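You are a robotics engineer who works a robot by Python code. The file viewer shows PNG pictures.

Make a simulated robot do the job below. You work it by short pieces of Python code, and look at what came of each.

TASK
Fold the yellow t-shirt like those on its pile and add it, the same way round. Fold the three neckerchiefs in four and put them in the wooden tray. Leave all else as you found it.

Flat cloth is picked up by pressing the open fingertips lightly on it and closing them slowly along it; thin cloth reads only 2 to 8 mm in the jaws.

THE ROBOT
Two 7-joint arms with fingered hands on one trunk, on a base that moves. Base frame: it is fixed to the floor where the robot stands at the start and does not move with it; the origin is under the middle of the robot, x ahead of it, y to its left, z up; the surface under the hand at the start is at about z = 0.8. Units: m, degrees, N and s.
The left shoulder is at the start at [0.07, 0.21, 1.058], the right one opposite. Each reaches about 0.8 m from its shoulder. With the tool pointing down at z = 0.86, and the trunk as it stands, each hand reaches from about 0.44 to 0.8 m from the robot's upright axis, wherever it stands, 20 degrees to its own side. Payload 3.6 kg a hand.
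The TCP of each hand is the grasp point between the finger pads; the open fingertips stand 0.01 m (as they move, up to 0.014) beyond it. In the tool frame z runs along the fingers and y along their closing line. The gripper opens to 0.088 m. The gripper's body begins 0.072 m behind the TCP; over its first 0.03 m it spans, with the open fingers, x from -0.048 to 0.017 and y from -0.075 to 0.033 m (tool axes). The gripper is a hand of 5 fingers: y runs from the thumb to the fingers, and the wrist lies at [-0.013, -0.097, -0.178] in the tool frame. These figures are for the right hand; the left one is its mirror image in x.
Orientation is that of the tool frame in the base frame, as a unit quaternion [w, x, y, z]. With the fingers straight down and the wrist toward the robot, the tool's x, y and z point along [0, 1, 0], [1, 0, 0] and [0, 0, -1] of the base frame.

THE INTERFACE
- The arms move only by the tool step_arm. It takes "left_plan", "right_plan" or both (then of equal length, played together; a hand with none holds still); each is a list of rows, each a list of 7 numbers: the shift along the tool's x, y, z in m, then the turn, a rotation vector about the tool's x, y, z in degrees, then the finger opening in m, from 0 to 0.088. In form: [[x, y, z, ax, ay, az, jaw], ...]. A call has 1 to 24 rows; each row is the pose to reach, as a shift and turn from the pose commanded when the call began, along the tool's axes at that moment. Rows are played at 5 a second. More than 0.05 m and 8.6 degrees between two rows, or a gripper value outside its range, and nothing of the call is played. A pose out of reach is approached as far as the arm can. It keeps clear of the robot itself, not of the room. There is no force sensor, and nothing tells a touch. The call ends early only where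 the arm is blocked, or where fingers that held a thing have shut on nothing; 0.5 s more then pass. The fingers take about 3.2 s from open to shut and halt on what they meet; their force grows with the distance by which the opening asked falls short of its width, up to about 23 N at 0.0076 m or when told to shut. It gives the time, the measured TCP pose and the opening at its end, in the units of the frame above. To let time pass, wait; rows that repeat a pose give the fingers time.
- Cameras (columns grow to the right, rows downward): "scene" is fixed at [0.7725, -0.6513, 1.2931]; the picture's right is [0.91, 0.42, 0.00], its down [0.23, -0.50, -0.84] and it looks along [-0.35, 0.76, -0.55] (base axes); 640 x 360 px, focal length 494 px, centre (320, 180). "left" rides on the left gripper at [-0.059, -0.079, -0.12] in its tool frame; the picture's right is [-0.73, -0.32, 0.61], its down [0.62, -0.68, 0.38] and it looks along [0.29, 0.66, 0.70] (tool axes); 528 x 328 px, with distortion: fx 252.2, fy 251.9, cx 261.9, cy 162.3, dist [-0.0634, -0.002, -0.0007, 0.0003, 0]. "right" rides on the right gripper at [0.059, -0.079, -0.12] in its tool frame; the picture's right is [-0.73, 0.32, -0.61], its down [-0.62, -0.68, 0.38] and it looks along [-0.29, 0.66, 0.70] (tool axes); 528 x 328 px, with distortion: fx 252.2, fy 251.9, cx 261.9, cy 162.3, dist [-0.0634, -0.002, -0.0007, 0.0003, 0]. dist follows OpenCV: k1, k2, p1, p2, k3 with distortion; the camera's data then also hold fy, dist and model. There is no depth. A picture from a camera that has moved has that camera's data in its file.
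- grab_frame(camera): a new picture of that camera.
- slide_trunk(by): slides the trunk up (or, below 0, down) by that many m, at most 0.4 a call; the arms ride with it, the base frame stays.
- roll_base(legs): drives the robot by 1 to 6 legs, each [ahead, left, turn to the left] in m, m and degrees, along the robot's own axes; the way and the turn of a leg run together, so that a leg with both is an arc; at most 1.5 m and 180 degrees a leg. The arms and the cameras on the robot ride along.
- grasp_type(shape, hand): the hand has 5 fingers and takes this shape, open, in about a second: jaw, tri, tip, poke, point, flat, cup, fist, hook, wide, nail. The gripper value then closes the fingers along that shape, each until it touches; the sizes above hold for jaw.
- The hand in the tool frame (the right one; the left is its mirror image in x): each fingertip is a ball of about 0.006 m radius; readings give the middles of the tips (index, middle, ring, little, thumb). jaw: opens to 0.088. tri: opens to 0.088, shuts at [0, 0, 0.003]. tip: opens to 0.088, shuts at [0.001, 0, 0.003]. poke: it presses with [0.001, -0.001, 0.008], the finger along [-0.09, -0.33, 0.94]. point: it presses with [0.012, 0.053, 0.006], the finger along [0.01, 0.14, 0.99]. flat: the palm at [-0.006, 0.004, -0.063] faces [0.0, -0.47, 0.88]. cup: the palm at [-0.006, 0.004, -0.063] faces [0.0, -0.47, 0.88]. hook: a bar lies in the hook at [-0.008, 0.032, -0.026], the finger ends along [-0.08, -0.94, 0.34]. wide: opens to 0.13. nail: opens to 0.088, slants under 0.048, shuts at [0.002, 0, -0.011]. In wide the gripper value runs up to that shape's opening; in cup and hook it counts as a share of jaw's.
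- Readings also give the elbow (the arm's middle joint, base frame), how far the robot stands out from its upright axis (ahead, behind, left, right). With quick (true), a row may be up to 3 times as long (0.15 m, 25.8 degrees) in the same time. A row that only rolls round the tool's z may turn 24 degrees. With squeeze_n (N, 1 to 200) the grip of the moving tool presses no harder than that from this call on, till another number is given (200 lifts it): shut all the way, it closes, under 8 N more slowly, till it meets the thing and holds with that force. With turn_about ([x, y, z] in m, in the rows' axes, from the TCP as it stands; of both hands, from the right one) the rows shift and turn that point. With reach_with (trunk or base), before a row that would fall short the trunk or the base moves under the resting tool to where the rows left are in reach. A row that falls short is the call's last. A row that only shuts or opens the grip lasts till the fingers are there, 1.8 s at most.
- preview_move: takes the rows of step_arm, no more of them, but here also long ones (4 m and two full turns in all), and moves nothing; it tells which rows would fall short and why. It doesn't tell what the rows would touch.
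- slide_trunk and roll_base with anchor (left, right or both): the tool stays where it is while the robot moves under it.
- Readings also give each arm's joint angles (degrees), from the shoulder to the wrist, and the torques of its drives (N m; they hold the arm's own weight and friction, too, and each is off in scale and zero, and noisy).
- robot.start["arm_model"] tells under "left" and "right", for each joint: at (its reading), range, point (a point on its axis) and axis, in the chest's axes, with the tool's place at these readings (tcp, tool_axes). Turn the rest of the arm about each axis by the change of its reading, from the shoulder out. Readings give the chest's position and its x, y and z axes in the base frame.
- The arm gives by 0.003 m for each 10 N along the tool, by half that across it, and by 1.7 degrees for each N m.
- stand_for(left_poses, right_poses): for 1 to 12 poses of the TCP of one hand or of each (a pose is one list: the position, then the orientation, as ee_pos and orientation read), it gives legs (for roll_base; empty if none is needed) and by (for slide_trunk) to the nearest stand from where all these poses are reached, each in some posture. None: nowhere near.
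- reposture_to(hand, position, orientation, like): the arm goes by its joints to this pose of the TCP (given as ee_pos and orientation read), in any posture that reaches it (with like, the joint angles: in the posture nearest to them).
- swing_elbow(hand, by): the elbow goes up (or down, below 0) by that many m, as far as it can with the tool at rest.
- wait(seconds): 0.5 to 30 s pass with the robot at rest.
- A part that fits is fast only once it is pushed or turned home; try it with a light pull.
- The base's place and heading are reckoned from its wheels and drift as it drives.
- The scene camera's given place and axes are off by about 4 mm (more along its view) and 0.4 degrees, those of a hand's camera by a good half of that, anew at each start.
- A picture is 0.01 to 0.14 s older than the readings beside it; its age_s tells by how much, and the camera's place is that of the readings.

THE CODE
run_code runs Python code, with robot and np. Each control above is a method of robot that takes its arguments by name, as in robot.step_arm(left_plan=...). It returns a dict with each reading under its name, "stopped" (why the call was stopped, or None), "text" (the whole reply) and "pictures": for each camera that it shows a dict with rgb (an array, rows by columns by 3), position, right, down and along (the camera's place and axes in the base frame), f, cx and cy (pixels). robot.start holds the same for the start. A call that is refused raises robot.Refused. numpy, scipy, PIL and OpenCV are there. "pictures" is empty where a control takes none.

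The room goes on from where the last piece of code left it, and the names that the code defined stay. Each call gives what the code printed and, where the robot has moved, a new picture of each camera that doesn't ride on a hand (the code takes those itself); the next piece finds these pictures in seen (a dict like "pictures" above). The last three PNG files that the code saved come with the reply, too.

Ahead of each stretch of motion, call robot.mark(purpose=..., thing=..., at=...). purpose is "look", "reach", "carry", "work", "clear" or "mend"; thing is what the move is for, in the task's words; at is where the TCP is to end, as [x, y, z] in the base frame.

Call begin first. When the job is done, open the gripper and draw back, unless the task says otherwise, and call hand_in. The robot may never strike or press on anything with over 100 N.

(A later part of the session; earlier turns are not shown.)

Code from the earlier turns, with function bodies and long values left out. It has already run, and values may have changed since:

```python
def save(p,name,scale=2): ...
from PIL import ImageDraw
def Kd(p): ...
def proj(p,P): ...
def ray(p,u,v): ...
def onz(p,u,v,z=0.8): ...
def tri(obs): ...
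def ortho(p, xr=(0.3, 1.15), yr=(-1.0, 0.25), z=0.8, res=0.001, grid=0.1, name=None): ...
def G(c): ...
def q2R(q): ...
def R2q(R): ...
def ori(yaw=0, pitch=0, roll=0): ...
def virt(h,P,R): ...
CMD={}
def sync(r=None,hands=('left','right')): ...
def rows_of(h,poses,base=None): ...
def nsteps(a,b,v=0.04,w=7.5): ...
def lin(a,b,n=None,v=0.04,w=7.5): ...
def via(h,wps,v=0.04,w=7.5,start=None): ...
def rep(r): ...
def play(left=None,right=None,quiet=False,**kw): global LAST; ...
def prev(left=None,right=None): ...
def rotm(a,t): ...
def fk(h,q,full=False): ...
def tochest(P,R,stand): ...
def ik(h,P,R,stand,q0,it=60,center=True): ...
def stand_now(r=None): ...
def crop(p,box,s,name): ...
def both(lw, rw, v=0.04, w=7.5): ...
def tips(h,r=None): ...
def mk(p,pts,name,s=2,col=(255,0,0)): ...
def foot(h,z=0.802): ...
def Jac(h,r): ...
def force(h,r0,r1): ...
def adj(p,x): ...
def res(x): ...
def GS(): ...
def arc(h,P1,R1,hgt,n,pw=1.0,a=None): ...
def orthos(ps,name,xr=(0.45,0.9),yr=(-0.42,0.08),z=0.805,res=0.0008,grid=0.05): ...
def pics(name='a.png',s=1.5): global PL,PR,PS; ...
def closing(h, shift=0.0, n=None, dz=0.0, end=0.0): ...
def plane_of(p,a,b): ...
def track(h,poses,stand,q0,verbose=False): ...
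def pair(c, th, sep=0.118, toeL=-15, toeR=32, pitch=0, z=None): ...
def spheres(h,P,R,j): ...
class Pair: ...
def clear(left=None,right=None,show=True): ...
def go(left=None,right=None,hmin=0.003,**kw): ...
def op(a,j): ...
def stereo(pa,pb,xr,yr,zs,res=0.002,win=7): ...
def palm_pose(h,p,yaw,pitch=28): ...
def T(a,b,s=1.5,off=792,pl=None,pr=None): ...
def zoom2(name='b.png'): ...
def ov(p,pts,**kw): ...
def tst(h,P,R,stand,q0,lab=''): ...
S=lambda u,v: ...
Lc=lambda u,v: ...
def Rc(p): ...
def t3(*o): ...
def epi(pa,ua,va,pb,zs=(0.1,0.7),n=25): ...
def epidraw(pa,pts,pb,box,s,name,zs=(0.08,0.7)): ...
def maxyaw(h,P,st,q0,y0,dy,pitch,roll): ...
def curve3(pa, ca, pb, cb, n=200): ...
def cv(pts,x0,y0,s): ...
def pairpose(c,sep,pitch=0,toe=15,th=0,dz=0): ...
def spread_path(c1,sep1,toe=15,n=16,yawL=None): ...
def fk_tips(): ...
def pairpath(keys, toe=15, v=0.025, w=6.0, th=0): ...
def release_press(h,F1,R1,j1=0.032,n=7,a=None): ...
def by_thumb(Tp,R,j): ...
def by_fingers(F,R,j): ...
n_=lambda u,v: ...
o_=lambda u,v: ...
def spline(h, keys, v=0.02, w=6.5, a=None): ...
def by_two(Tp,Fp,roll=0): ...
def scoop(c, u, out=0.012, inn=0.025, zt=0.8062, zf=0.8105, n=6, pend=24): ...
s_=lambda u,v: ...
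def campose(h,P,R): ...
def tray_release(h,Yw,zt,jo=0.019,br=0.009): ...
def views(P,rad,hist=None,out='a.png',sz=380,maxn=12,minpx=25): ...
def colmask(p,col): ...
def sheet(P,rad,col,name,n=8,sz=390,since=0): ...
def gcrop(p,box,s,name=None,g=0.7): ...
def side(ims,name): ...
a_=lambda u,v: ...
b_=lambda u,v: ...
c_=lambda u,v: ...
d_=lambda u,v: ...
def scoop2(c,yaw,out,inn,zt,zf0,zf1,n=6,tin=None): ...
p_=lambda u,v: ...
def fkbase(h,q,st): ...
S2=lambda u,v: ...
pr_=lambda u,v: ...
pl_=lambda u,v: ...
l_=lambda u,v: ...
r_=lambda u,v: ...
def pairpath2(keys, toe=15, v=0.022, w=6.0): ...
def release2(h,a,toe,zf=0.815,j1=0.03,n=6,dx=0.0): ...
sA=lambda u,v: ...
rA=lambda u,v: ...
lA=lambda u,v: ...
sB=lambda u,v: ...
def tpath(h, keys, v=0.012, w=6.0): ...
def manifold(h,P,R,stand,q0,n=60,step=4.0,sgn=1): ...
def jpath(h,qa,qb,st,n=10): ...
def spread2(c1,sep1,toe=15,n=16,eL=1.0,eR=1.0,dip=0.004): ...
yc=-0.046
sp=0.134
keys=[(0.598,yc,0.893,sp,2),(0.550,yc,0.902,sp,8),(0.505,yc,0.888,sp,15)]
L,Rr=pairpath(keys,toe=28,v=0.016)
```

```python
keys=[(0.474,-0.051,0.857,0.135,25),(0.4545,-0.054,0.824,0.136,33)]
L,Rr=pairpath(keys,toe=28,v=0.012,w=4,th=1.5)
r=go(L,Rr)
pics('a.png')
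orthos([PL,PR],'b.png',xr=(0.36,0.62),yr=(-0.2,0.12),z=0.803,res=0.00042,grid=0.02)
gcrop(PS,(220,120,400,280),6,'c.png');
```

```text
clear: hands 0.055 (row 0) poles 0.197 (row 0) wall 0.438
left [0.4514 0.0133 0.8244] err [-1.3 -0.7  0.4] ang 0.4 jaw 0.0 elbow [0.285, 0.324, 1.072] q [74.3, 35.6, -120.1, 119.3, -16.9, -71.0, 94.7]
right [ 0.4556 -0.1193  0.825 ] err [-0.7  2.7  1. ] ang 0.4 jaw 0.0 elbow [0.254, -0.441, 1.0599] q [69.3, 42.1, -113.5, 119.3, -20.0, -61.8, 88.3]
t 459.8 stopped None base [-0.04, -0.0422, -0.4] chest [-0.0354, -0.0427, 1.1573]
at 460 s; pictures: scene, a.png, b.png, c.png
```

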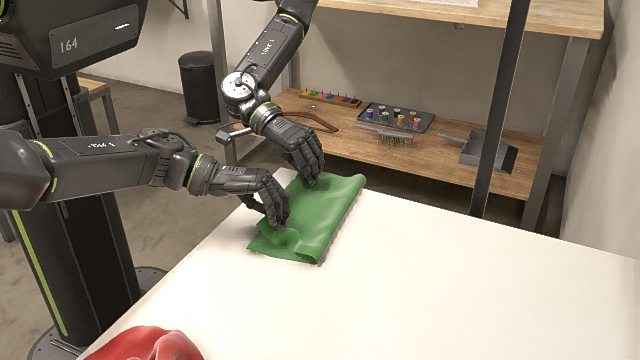

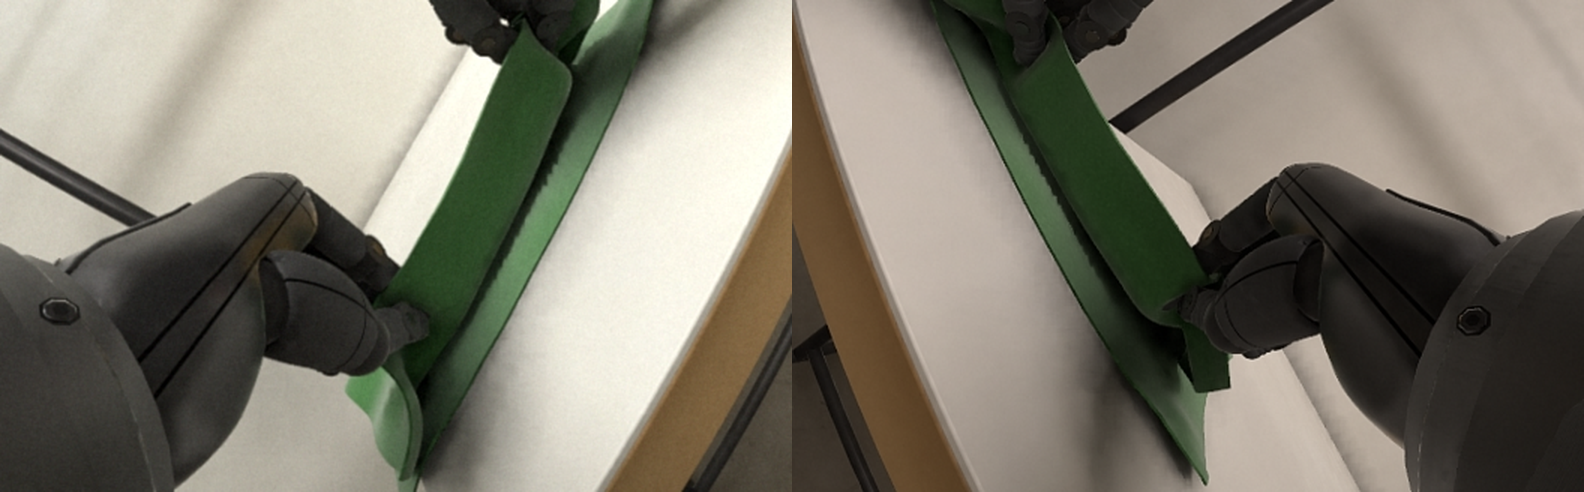

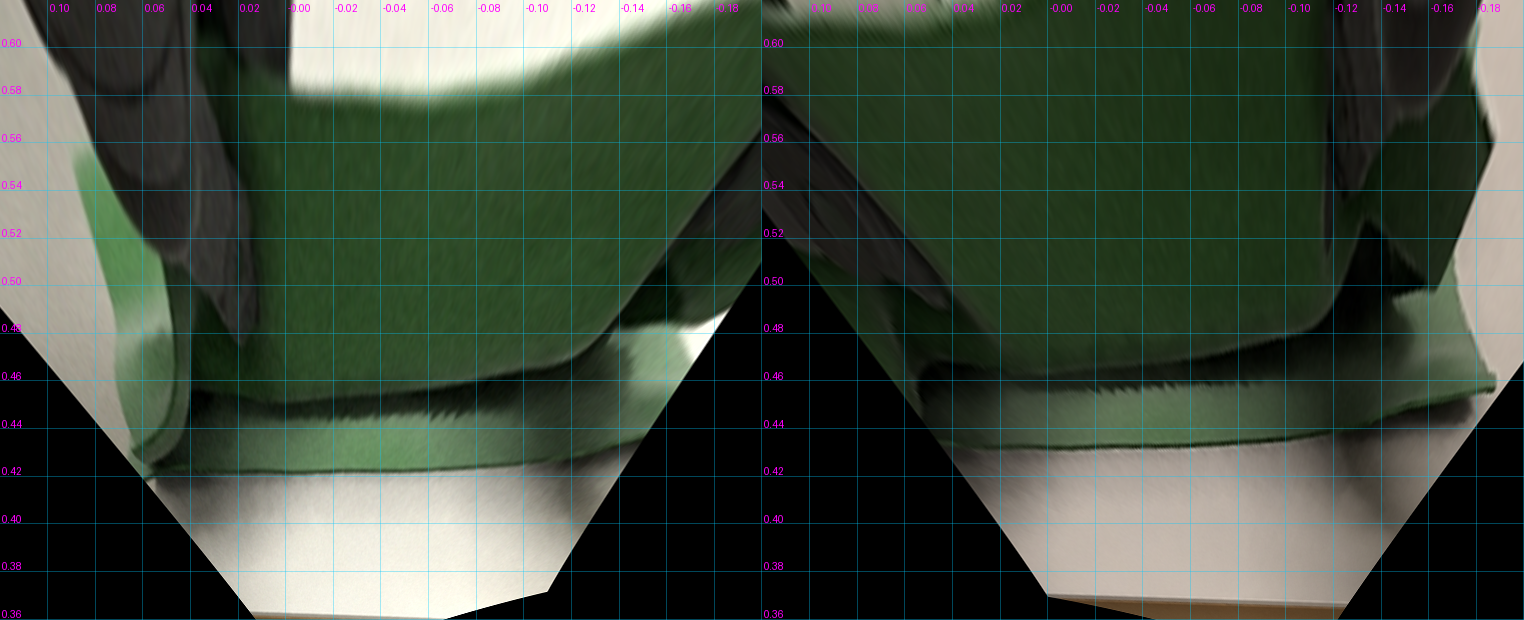

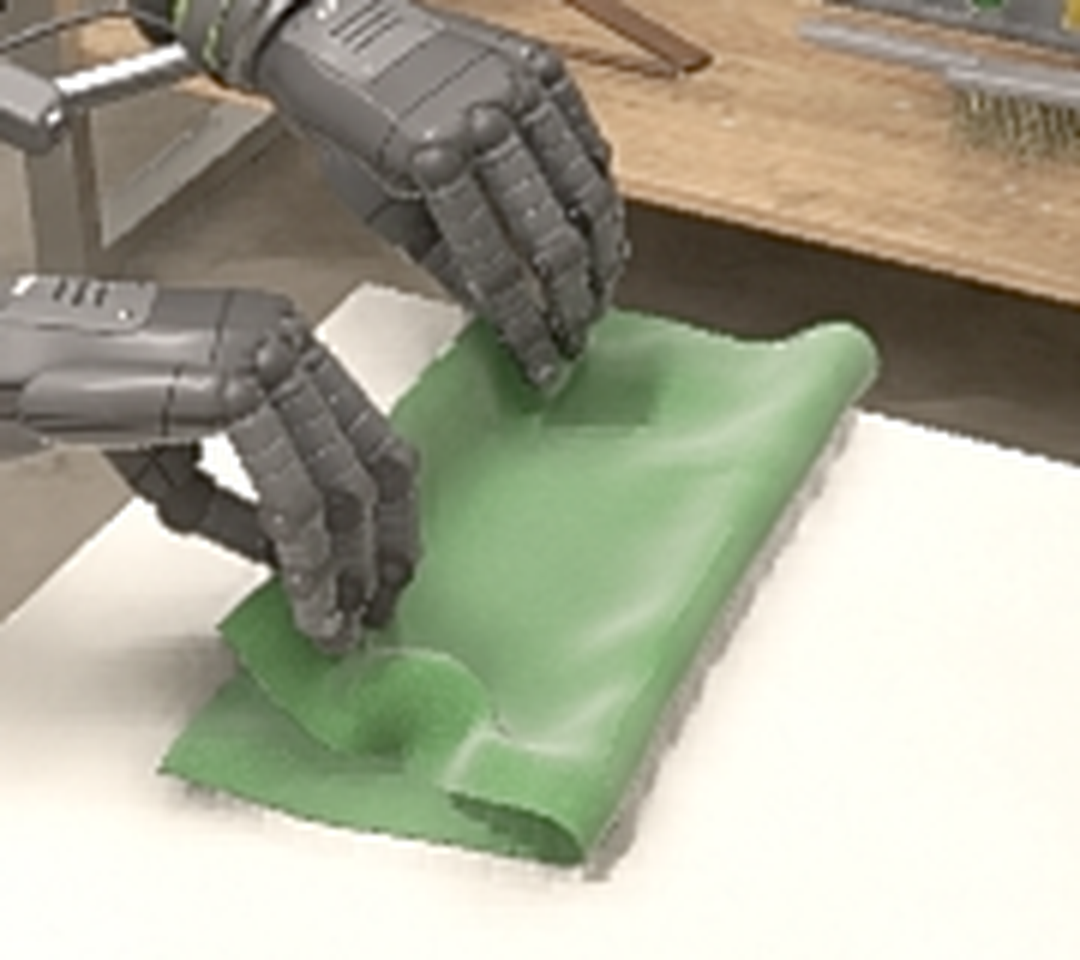

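```python
L=release2('left',CMD['left'],-28,zf=0.822,j1=0.034,n=8); Rr=release2('right',CMD['right'],28,zf=0.822,j1=0.034,n=8)
robot.mark(purpose='clear',thing='green neckerchief',at=list(Rr[-1][0]))
r=go(L,Rr)
pics('a.png')
gcrop(PS,(220,120,400,280),6,'c.png'); print(tips('left').round(3),tips('right').round(3))
```

```text
clear: hands 0.056 (row 4) poles 0.229 (row 4) wall 0.471
left [0.4393 0.022  0.8276] err [0.1 0.1 0.1] ang 0.2 jaw 0.0322 elbow [0.301, 0.32, 1.152] q [91.8, 34.8, -119.9, 112.9, 44.6, -47.9, 72.9]
right [ 0.4425 -0.1291  0.8274] err [-0.1  0.5 -0.1] ang 0.2 jaw 0.0297 elbow [0.285, -0.426, 1.143] q [89.4, 38.4, -117.0, 112.7, 45.3, -47.6, 67.2]
t 462.6 stopped None base [-0.04, -0.0422, -0.4] chest [-0.0349, -0.0427, 1.1581]
[[0.457 0.007 0.822]
 [0.464 0.02  0.823]
 [0.471 0.031 0.826]
 [0.478 0.042 0.836]
 [0.419 0.032 0.826]] [[ 0.46  -0.114  0.822]
 [ 0.467 -0.127  0.822]
 [ 0.474 -0.139  0.826]
 [ 0.482 -0.149  0.836]
 [ 0.422 -0.14   0.826]]
at 463 s; pictures: scene, a.png, c.png
```

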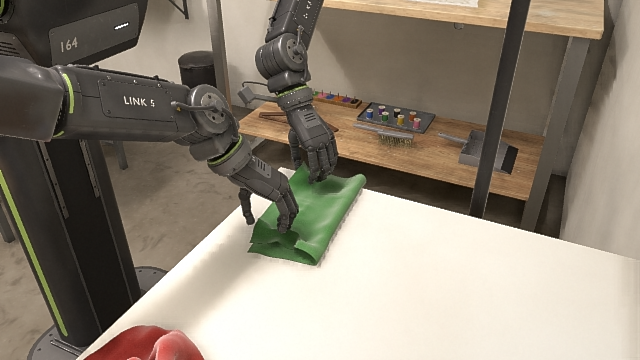

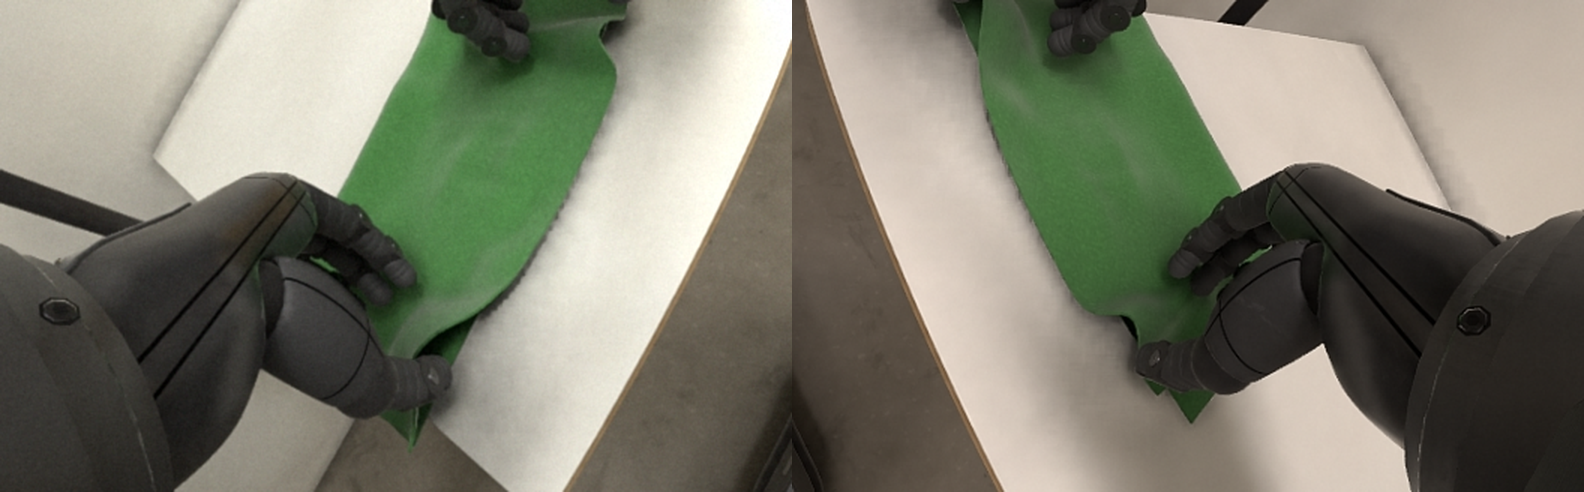

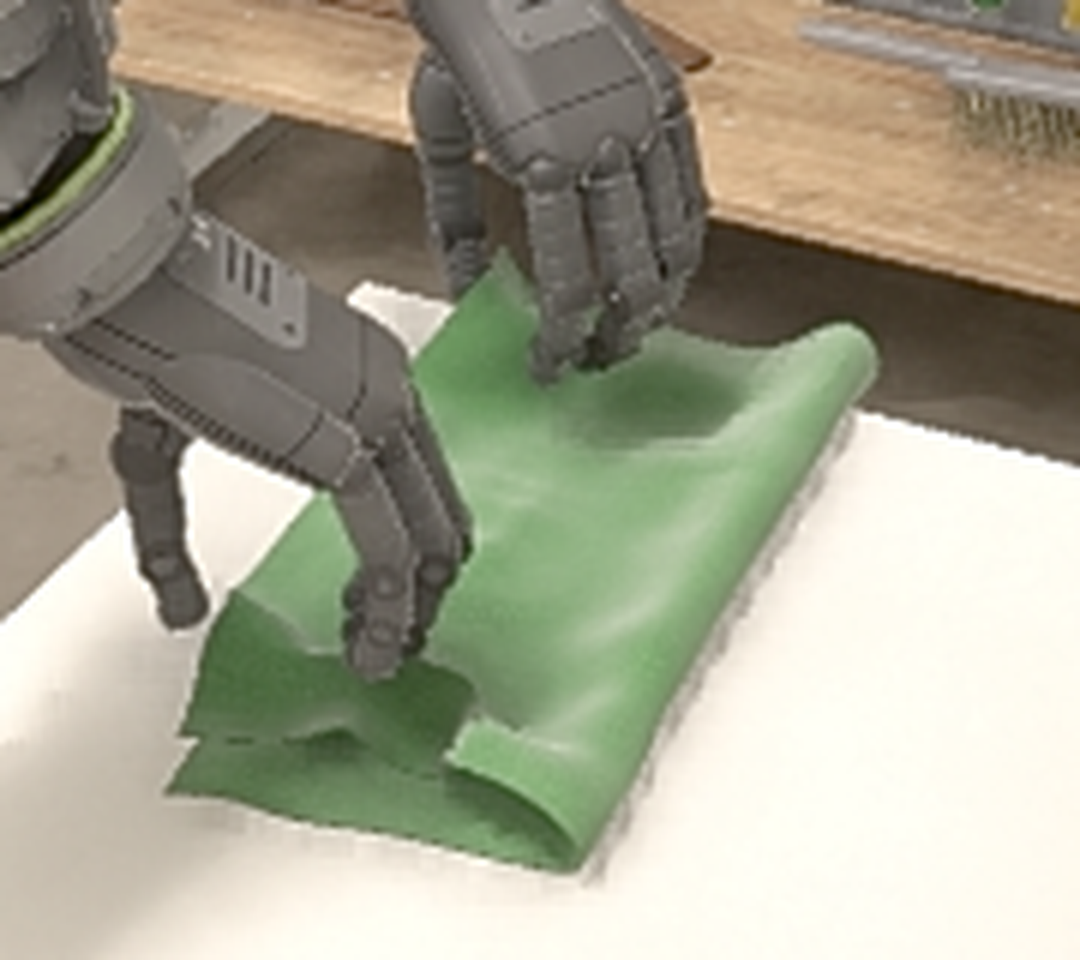

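```python
Q0=CMD['right'][0]
Rr=spline('right',[(Q0,(28,-5,0),0.034),(Q0+[0,-0.003,0.03],(24,-8,0),0.04),((0.465,-0.15,0.90),(15,-15,0),0.05)],v=0.015)
robot.mark(purpose='clear',thing='green neckerchief',at=[0.465,-0.15,0.90])
r=go(None,Rr)
pics('a.png')
orthos([PL,PR],'b.png',xr=(0.38,0.60),yr=(-0.21,0.10),z=0.807,res=0.0004,grid=0.02)
gcrop(PS,(220,140,400,280),6,'c.png');
```

```text
clear: hands 0.060 (row 1) poles 0.231 (row 0) wall 0.438
left [0.4393 0.0219 0.8277] err [ 0.1 -0.   0.2] ang 0.2 jaw 0.0322 elbow [0.301, 0.32, 1.152] q [92.0, 34.9, -119.9, 113.0, 44.7, -48.0, 72.9]
right [ 0.4651 -0.1496  0.8998] err [ 0.1  0.4 -0.2] ang 0.3 jaw 0.0497 elbow [0.288, -0.418, 1.192] q [100.1, 36.9, -113.6, 107.4, 71.9, -59.0, 61.7]
t 464.6 stopped None base [-0.04, -0.0422, -0.4] chest [-0.0348, -0.0427, 1.1571]
at 465 s; pictures: scene, a.png, b.png, c.png
```

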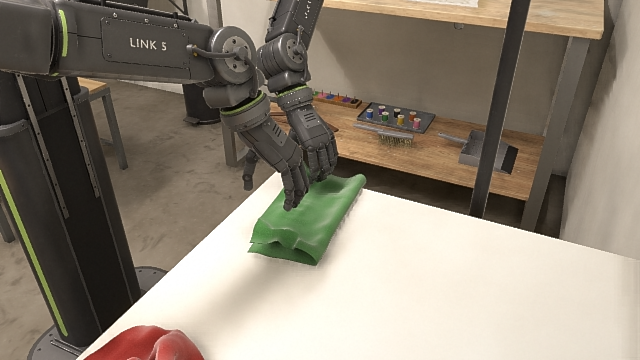

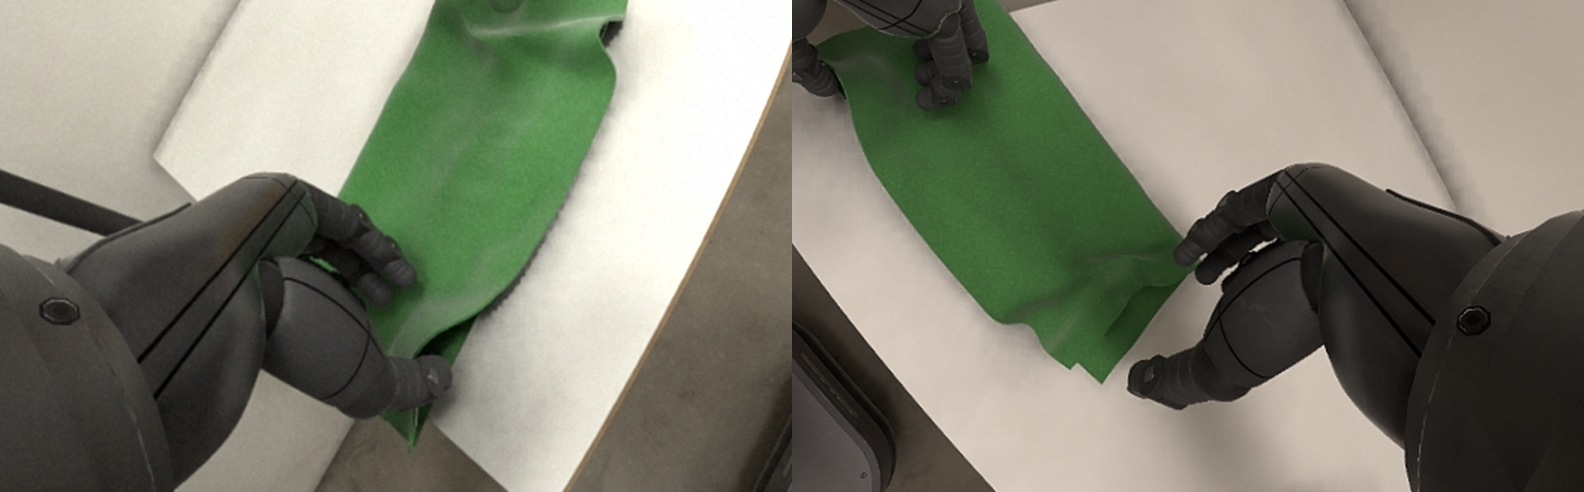

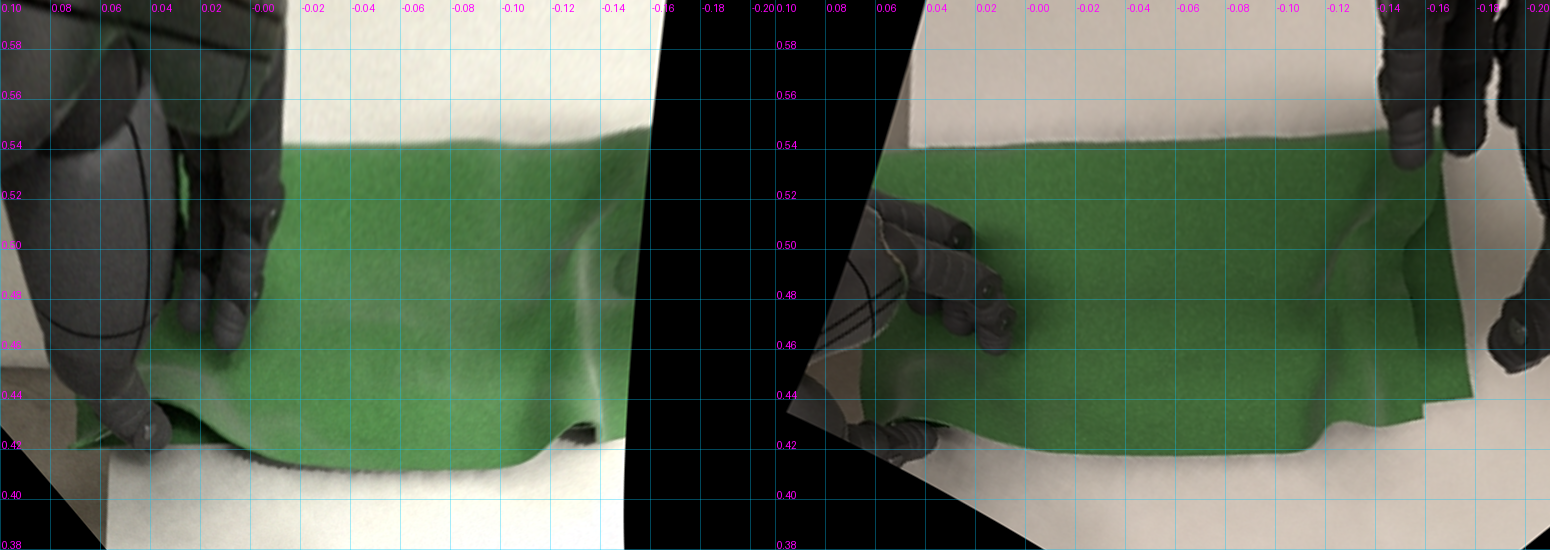

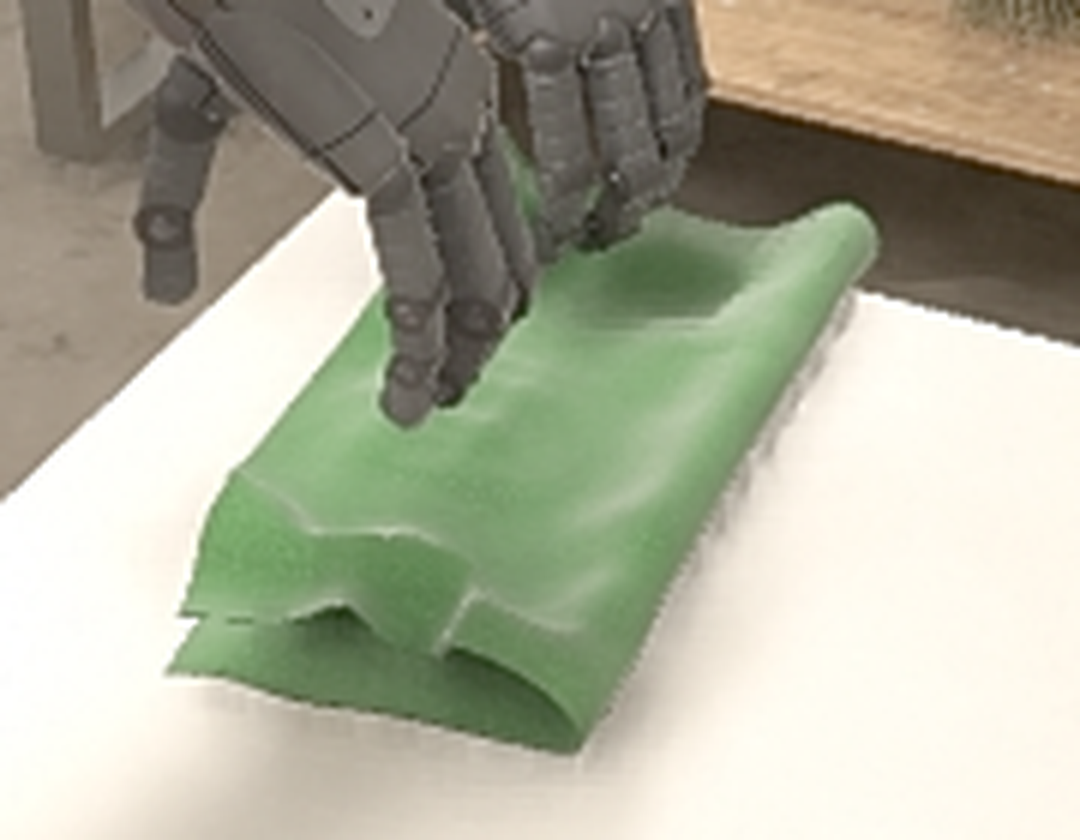

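```python
def fpath(h,keys,v=0.012,w=6.0):
    # keys: (finger pad centre,(yaw,pitch,roll),jaw); starts from the present command
    P,R,j=CMD[h]; y=R.apply([0,1,0]); yaw=np.degrees(np.arctan2(y[1],y[0])); p=np.degrees(np.arcsin(y[2]))
    d=(ori(yaw,p).inv()*R).as_rotvec(degrees=True)[1]
    k0=(P+R.apply([0,j/2+0.006,0.0035]),(yaw,p,d),j)
    return [by_fingers(*x) for x in spline(h,[k0]+list(keys),v=v,w=w)]
L=fpath('left',[((0.457,0.006,0.820),(-30,-8,0),0.044),((0.450,0.0,0.8095),(-32,-10,0),0.05)],v=0.005)
Rr=fpath('right',[((0.468,-0.150,0.86),(55,-12,0),0.05),((0.455,-0.147,0.83),(80,-10,0),0.05),((0.455,-0.148,0.8125),(82,-10,0),0.05)],v=0.012,w=7)
print(len(L),len(Rr)); clear(L,Rr)
robot.mark(purpose='work',thing='green neckerchief',at=list(Rr[-1][0]))
r=go(L,Rr)
pics('a.png'); print(tips('left').round(3),tips('right').round(3))
gcrop(PS,(220,140,400,280),6,'c.png');
```

```text
7 13
clear: hands 0.087 (row 11) poles 0.231 (row 0) wall 0.441
clear: hands 0.087 (row 11) poles 0.231 (row 0) wall 0.441
left [0.4245 0.0156 0.8181] err [-0.1 -0.3 -0.2] ang 0.2 jaw 0.049 elbow [0.308, 0.306, 1.158] q [93.2, 31.8, -122.1, 111.3, 52.1, -46.2, 67.2]
right [ 0.4507 -0.1775  0.8209] err [-0.1  0.1 -0.4] ang 0.3 jaw 0.0497 elbow [0.272, -0.443, 1.132] q [86.3, 42.5, -111.1, 95.5, 102.5, -43.8, -38.4]
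t 467.7 stopped None base [-0.04, -0.0422, -0.4] chest [-0.0348, -0.0429, 1.1577]
[[ 0.447 -0.004  0.81 ]
 [ 0.454  0.009  0.809]
 [ 0.463  0.02   0.813]
 [ 0.473  0.029  0.822]
 [ 0.398  0.033  0.82 ]] [[ 0.45  -0.149  0.812]
 [ 0.464 -0.15   0.811]
 [ 0.478 -0.151  0.815]
 [ 0.49  -0.148  0.825]
 [ 0.446 -0.208  0.823]]
at 468 s; pictures: scene, a.png, c.png
```

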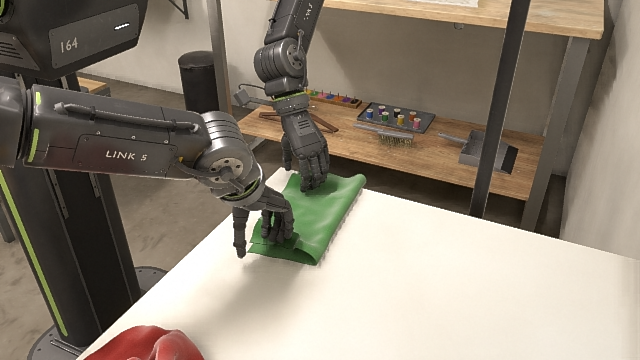

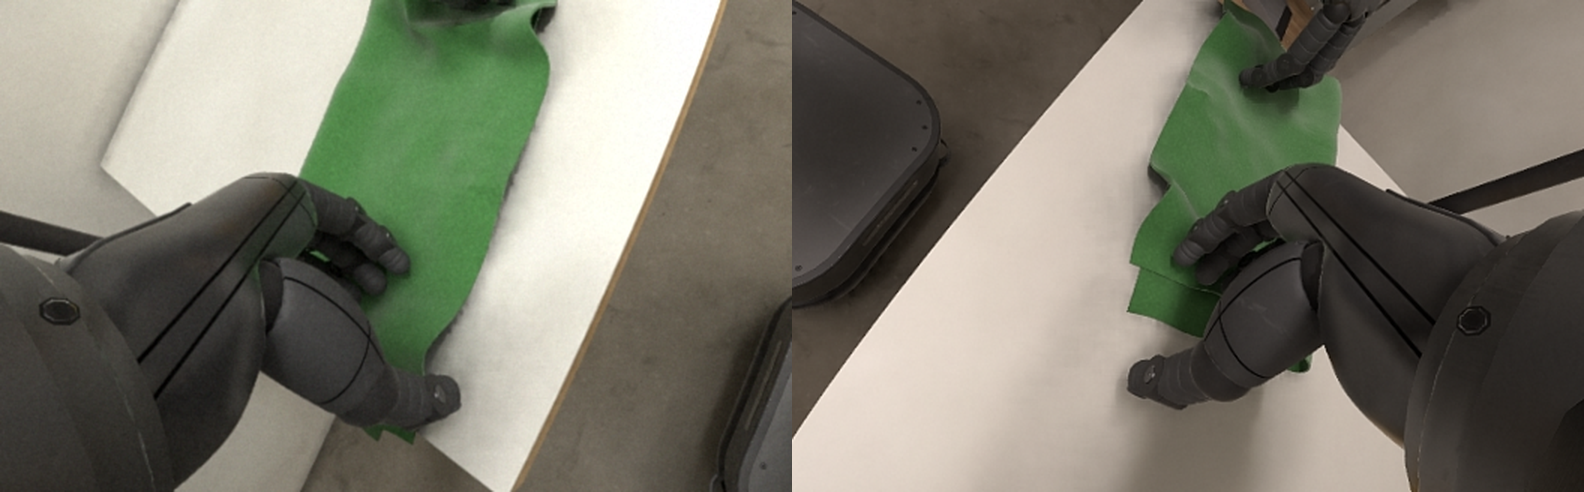

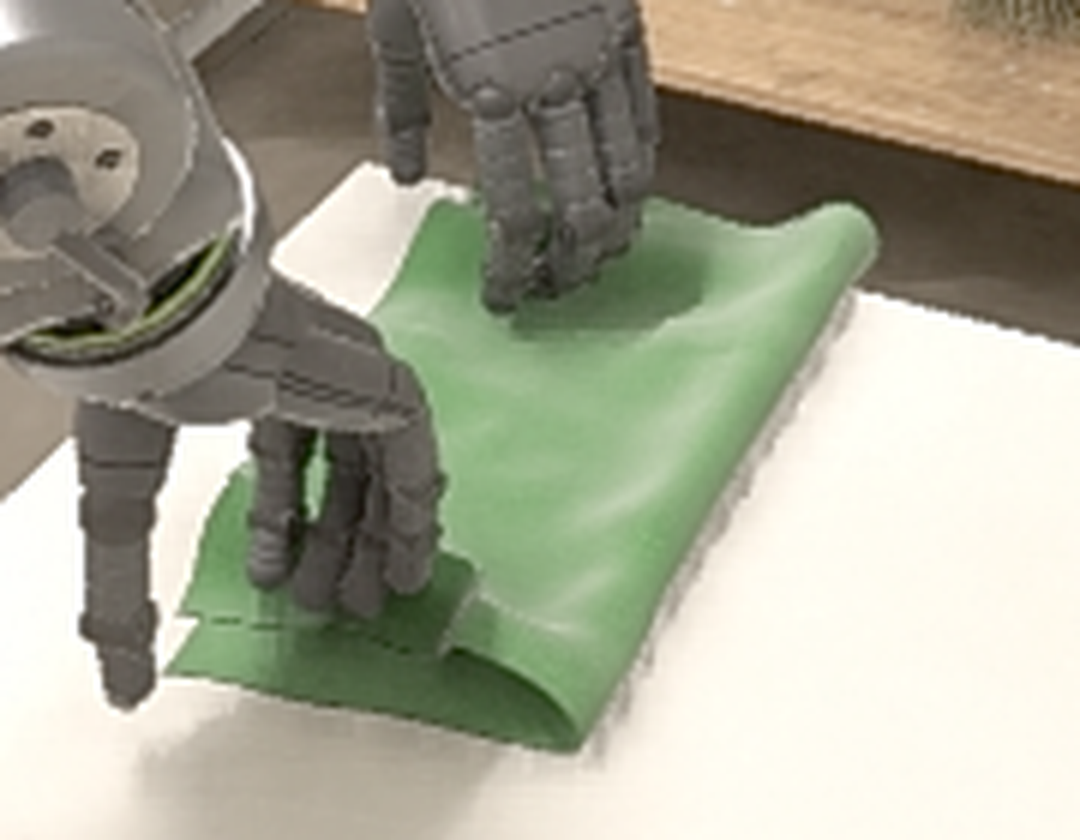

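```python
L=fpath('left',[((0.450,0.0,0.808),(-32,-10,0),0.05)],v=0.005)
Rr=fpath('right',[((0.455,-0.148,0.8095),(82,-10,0),0.05),((0.457,-0.157,0.809),(82,-10,0),0.05),((0.459,-0.169,0.809),(82,-10,0),0.05)],v=0.004)
r=go(L,Rr)
pics('a.png'); print(tips('left').round(3),tips('right').round(3))
gcrop(PS,(220,140,400,280),6,'c.png');
```

```text
clear: hands 0.087 (row 0) poles 0.241 (row 0) wall 0.460
left [0.4241 0.0159 0.8176] err [-0.5  0.   0.8] ang 0.4 jaw 0.049 elbow [0.308, 0.306, 1.157] q [93.1, 31.9, -122.1, 111.4, 51.9, -46.2, 67.3]
right [ 0.4549 -0.1984  0.8179] err [0.1 0.2 0.1] ang 0.3 jaw 0.0511 elbow [0.263, -0.452, 1.128] q [85.0, 44.9, -109.9, 94.1, 104.1, -45.0, -42.7]
t 469.7 stopped None base [-0.04, -0.0422, -0.4] chest [-0.035, -0.0429, 1.1577]
[[ 0.447 -0.004  0.809]
 [ 0.454  0.009  0.809]
 [ 0.463  0.02   0.812]
 [ 0.472  0.029  0.822]
 [ 0.398  0.033  0.819]] [[ 0.454 -0.169  0.809]
 [ 0.467 -0.169  0.808]
 [ 0.482 -0.172  0.812]
 [ 0.494 -0.169  0.822]
 [ 0.45  -0.229  0.82 ]]
at 470 s; pictures: scene, a.png, c.png
```

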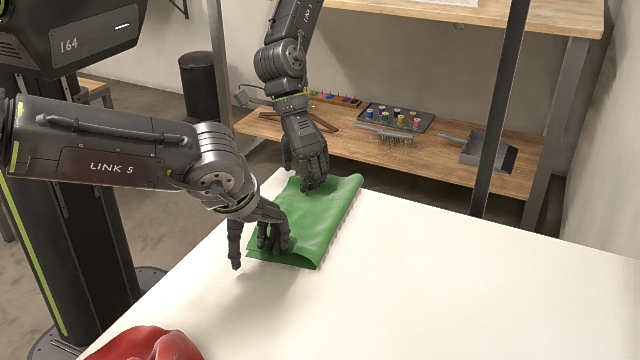

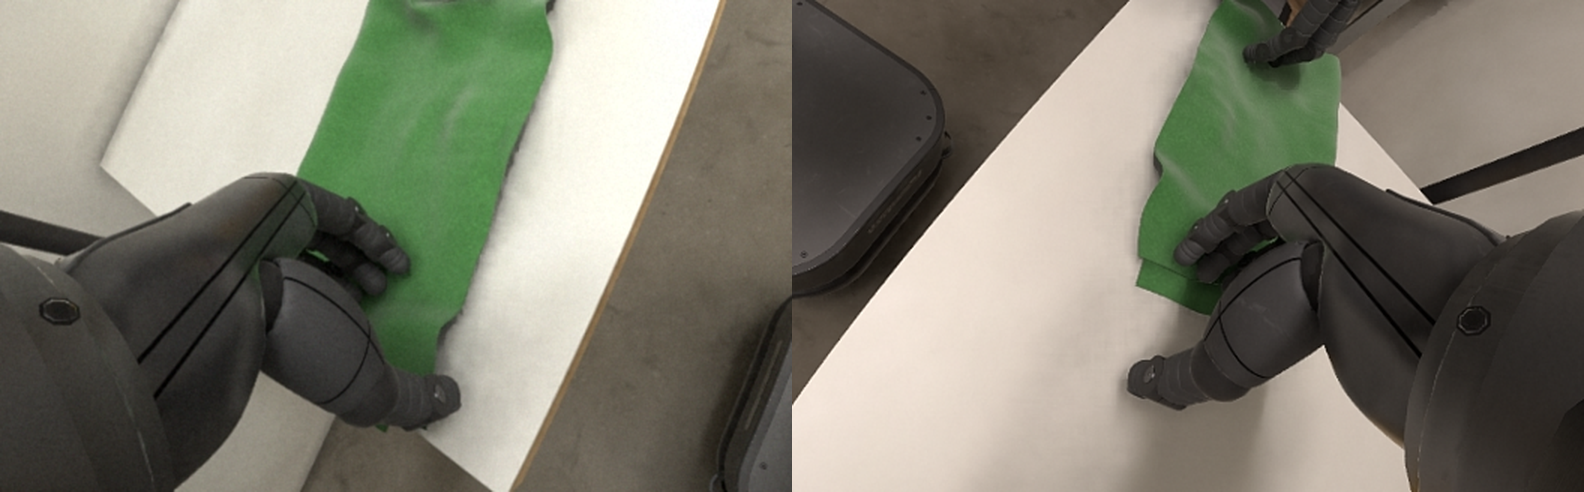

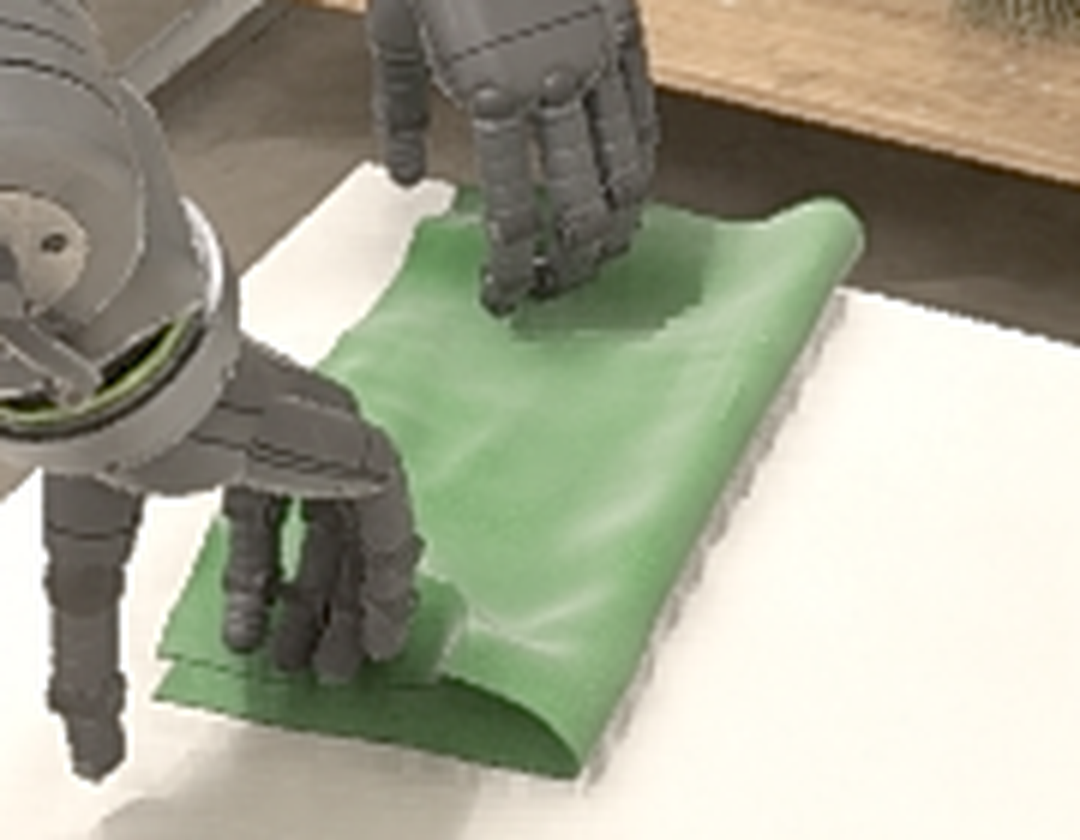

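```python
L=tpath('left',[((0.402,0.04,0.845),(-35,-4,0),0.048),((0.445,0.09,0.85),(-62,20,0),0.045),((0.478,0.108,0.815),(-88,44,0),0.042),((0.48,0.102,0.795),(-90,48,0),0.042)],v=0.016,w=6)
Q0=CMD['right'][0]
Rr=spline('right',[(Q0,(82,-10,0),0.05),(Q0+[0,-0.002,0.025],(82,-8,0),0.05),((0.47,-0.30,0.93),(88,0,0),0.05)],v=0.015)
print(len(L),len(Rr)); print([ (x[0]+x[1].apply([0,x[2]/2+0.006,0.003])).round(3).tolist() for x in L])
robot.mark(purpose='reach',thing='green neckerchief',at=list(L[-1][0]))
r=go(L,Rr)
pics('a.png'); print(tips('left').round(3))
orthos([PL,PR],'b.png',xr=(0.38,0.60),yr=(-0.22,0.10),z=0.807,res=0.0004,grid=0.02)
gcrop(PS,(220,140,400,280),6,'c.png');
```

```text
18 13
[[0.45, 0.002, 0.824], [0.451, 0.004, 0.837], [0.452, 0.007, 0.843], [0.454, 0.011, 0.848], [0.457, 0.017, 0.852], [0.461, 0.023, 0.857], [0.464, 0.03, 0.861], [0.468, 0.036, 0.865], [0.47, 0.041, 0.869], [0.472, 0.045, 0.872], [0.473, 0.05, 0.872], [0.475, 0.054, 0.871], [0.476, 0.059, 0.867], [0.477, 0.063, 0.863], [0.479, 0.066, 0.858], [0.479, 0.069, 0.853], [0.48, 0.068, 0.845], [0.48, 0.066, 0.836]]
clear: hands 0.111 (row 0) poles 0.190 (row 17) wall 0.422
left [0.4801 0.0861 0.8168] err [ 0.1  0.3 -0.6] ang 0.1 jaw 0.0423 elbow [0.274, 0.331, 1.057] q [70.3, 37.4, -118.4, 56.6, 19.6, 71.8, 46.9]
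right [ 0.47   -0.3002  0.9299] err [ 0.  -0.2 -0.1] ang 0.3 jaw 0.0504 elbow [0.208, -0.505, 1.155] q [90.6, 59.6, -99.4, 88.0, 125.4, -65.1, -70.7]
t 473.8 stopped None base [-0.04, -0.0422, -0.4] chest [-0.0349, -0.043, 1.1576]
[[0.475 0.066 0.836]
 [0.489 0.065 0.835]
 [0.504 0.067 0.837]
 [0.516 0.075 0.845]
 [0.48  0.102 0.796]]
at 474 s; pictures: scene, a.png, b.png, c.png
```

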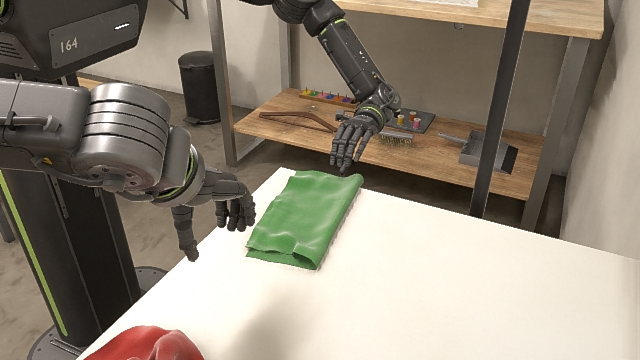

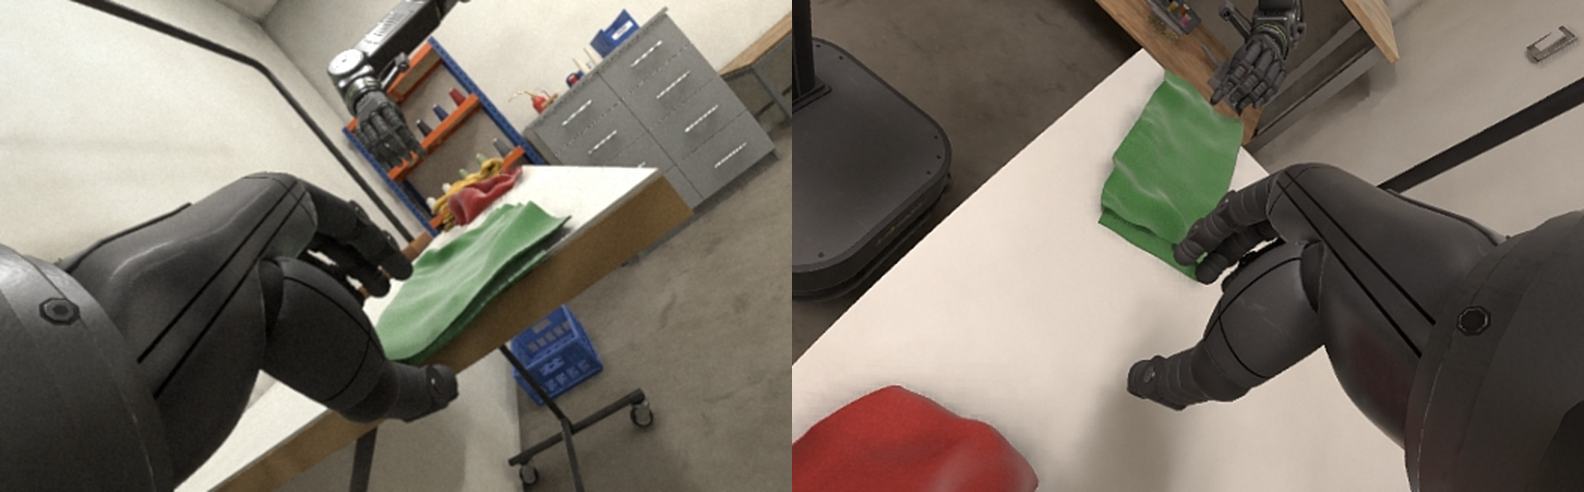

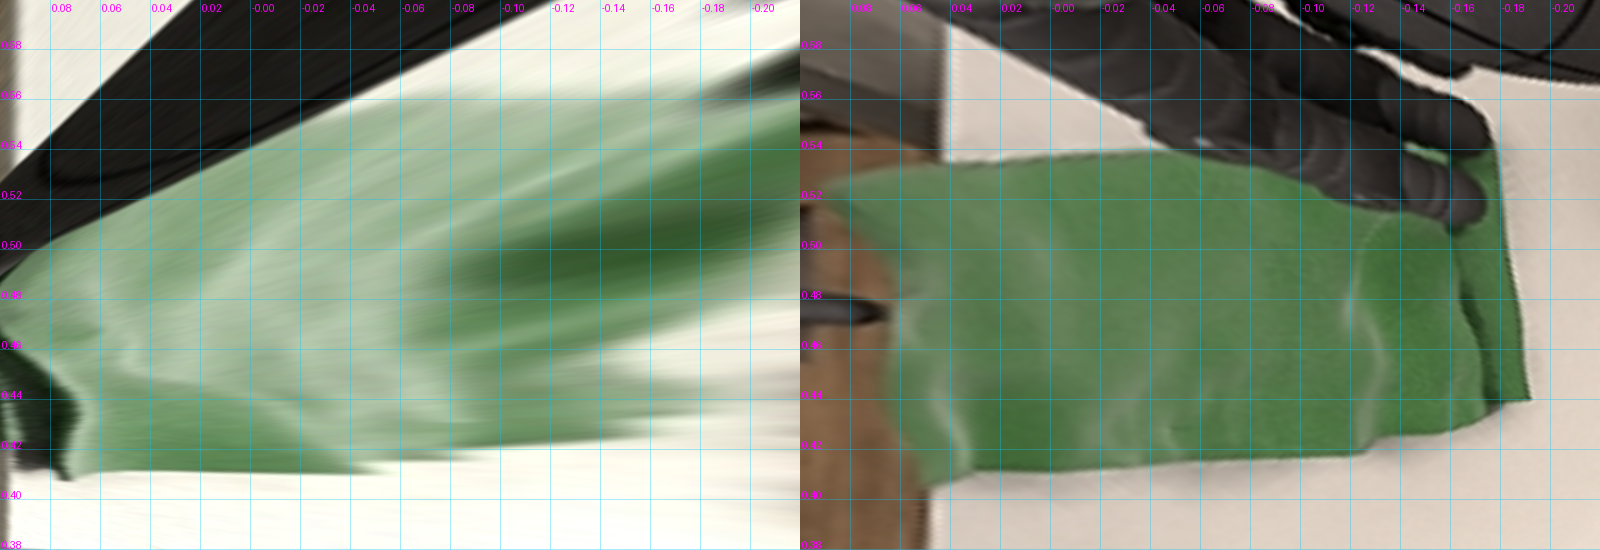

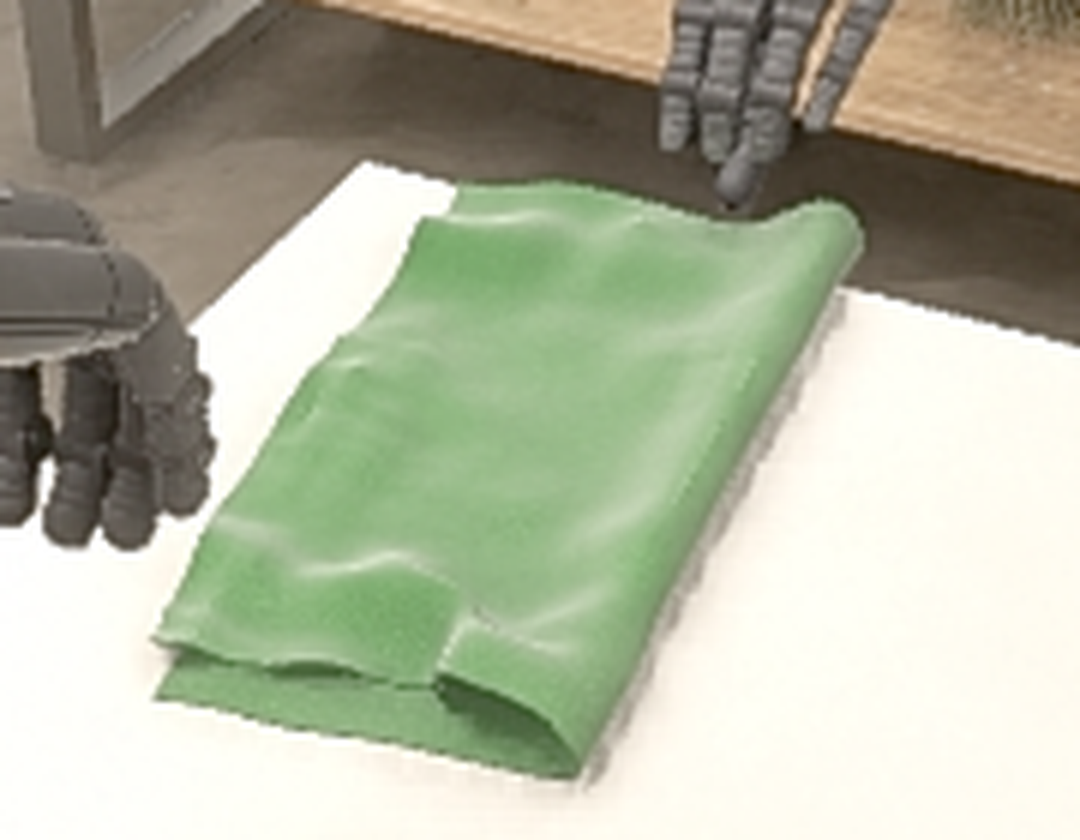

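```python
I=gcrop(PL,(230,120,400,270),7)
D=ImageDraw.Draw(I)
for y,c in((0.058,(255,0,0)),(0.07,(255,255,0)),(0.08,(0,160,255))):
    for x in np.arange(0.40,0.54,0.02):
        u,v=(proj(PL,[x,y,0.80])[0]+0.5-[230,120])*7; D.ellipse([u-3,v-3,u+3,v+3],fill=c)
        if y==0.08: D.text((u+4,v),'%.2f'%x,fill=c)
I.save('b.png')
print(PL['position'])
gcrop(PR,(230,30,330,100),10,'c.png');
```

```text
[0.422  0.2284 0.8396]
at 474 s; pictures: b.png, c.png
```

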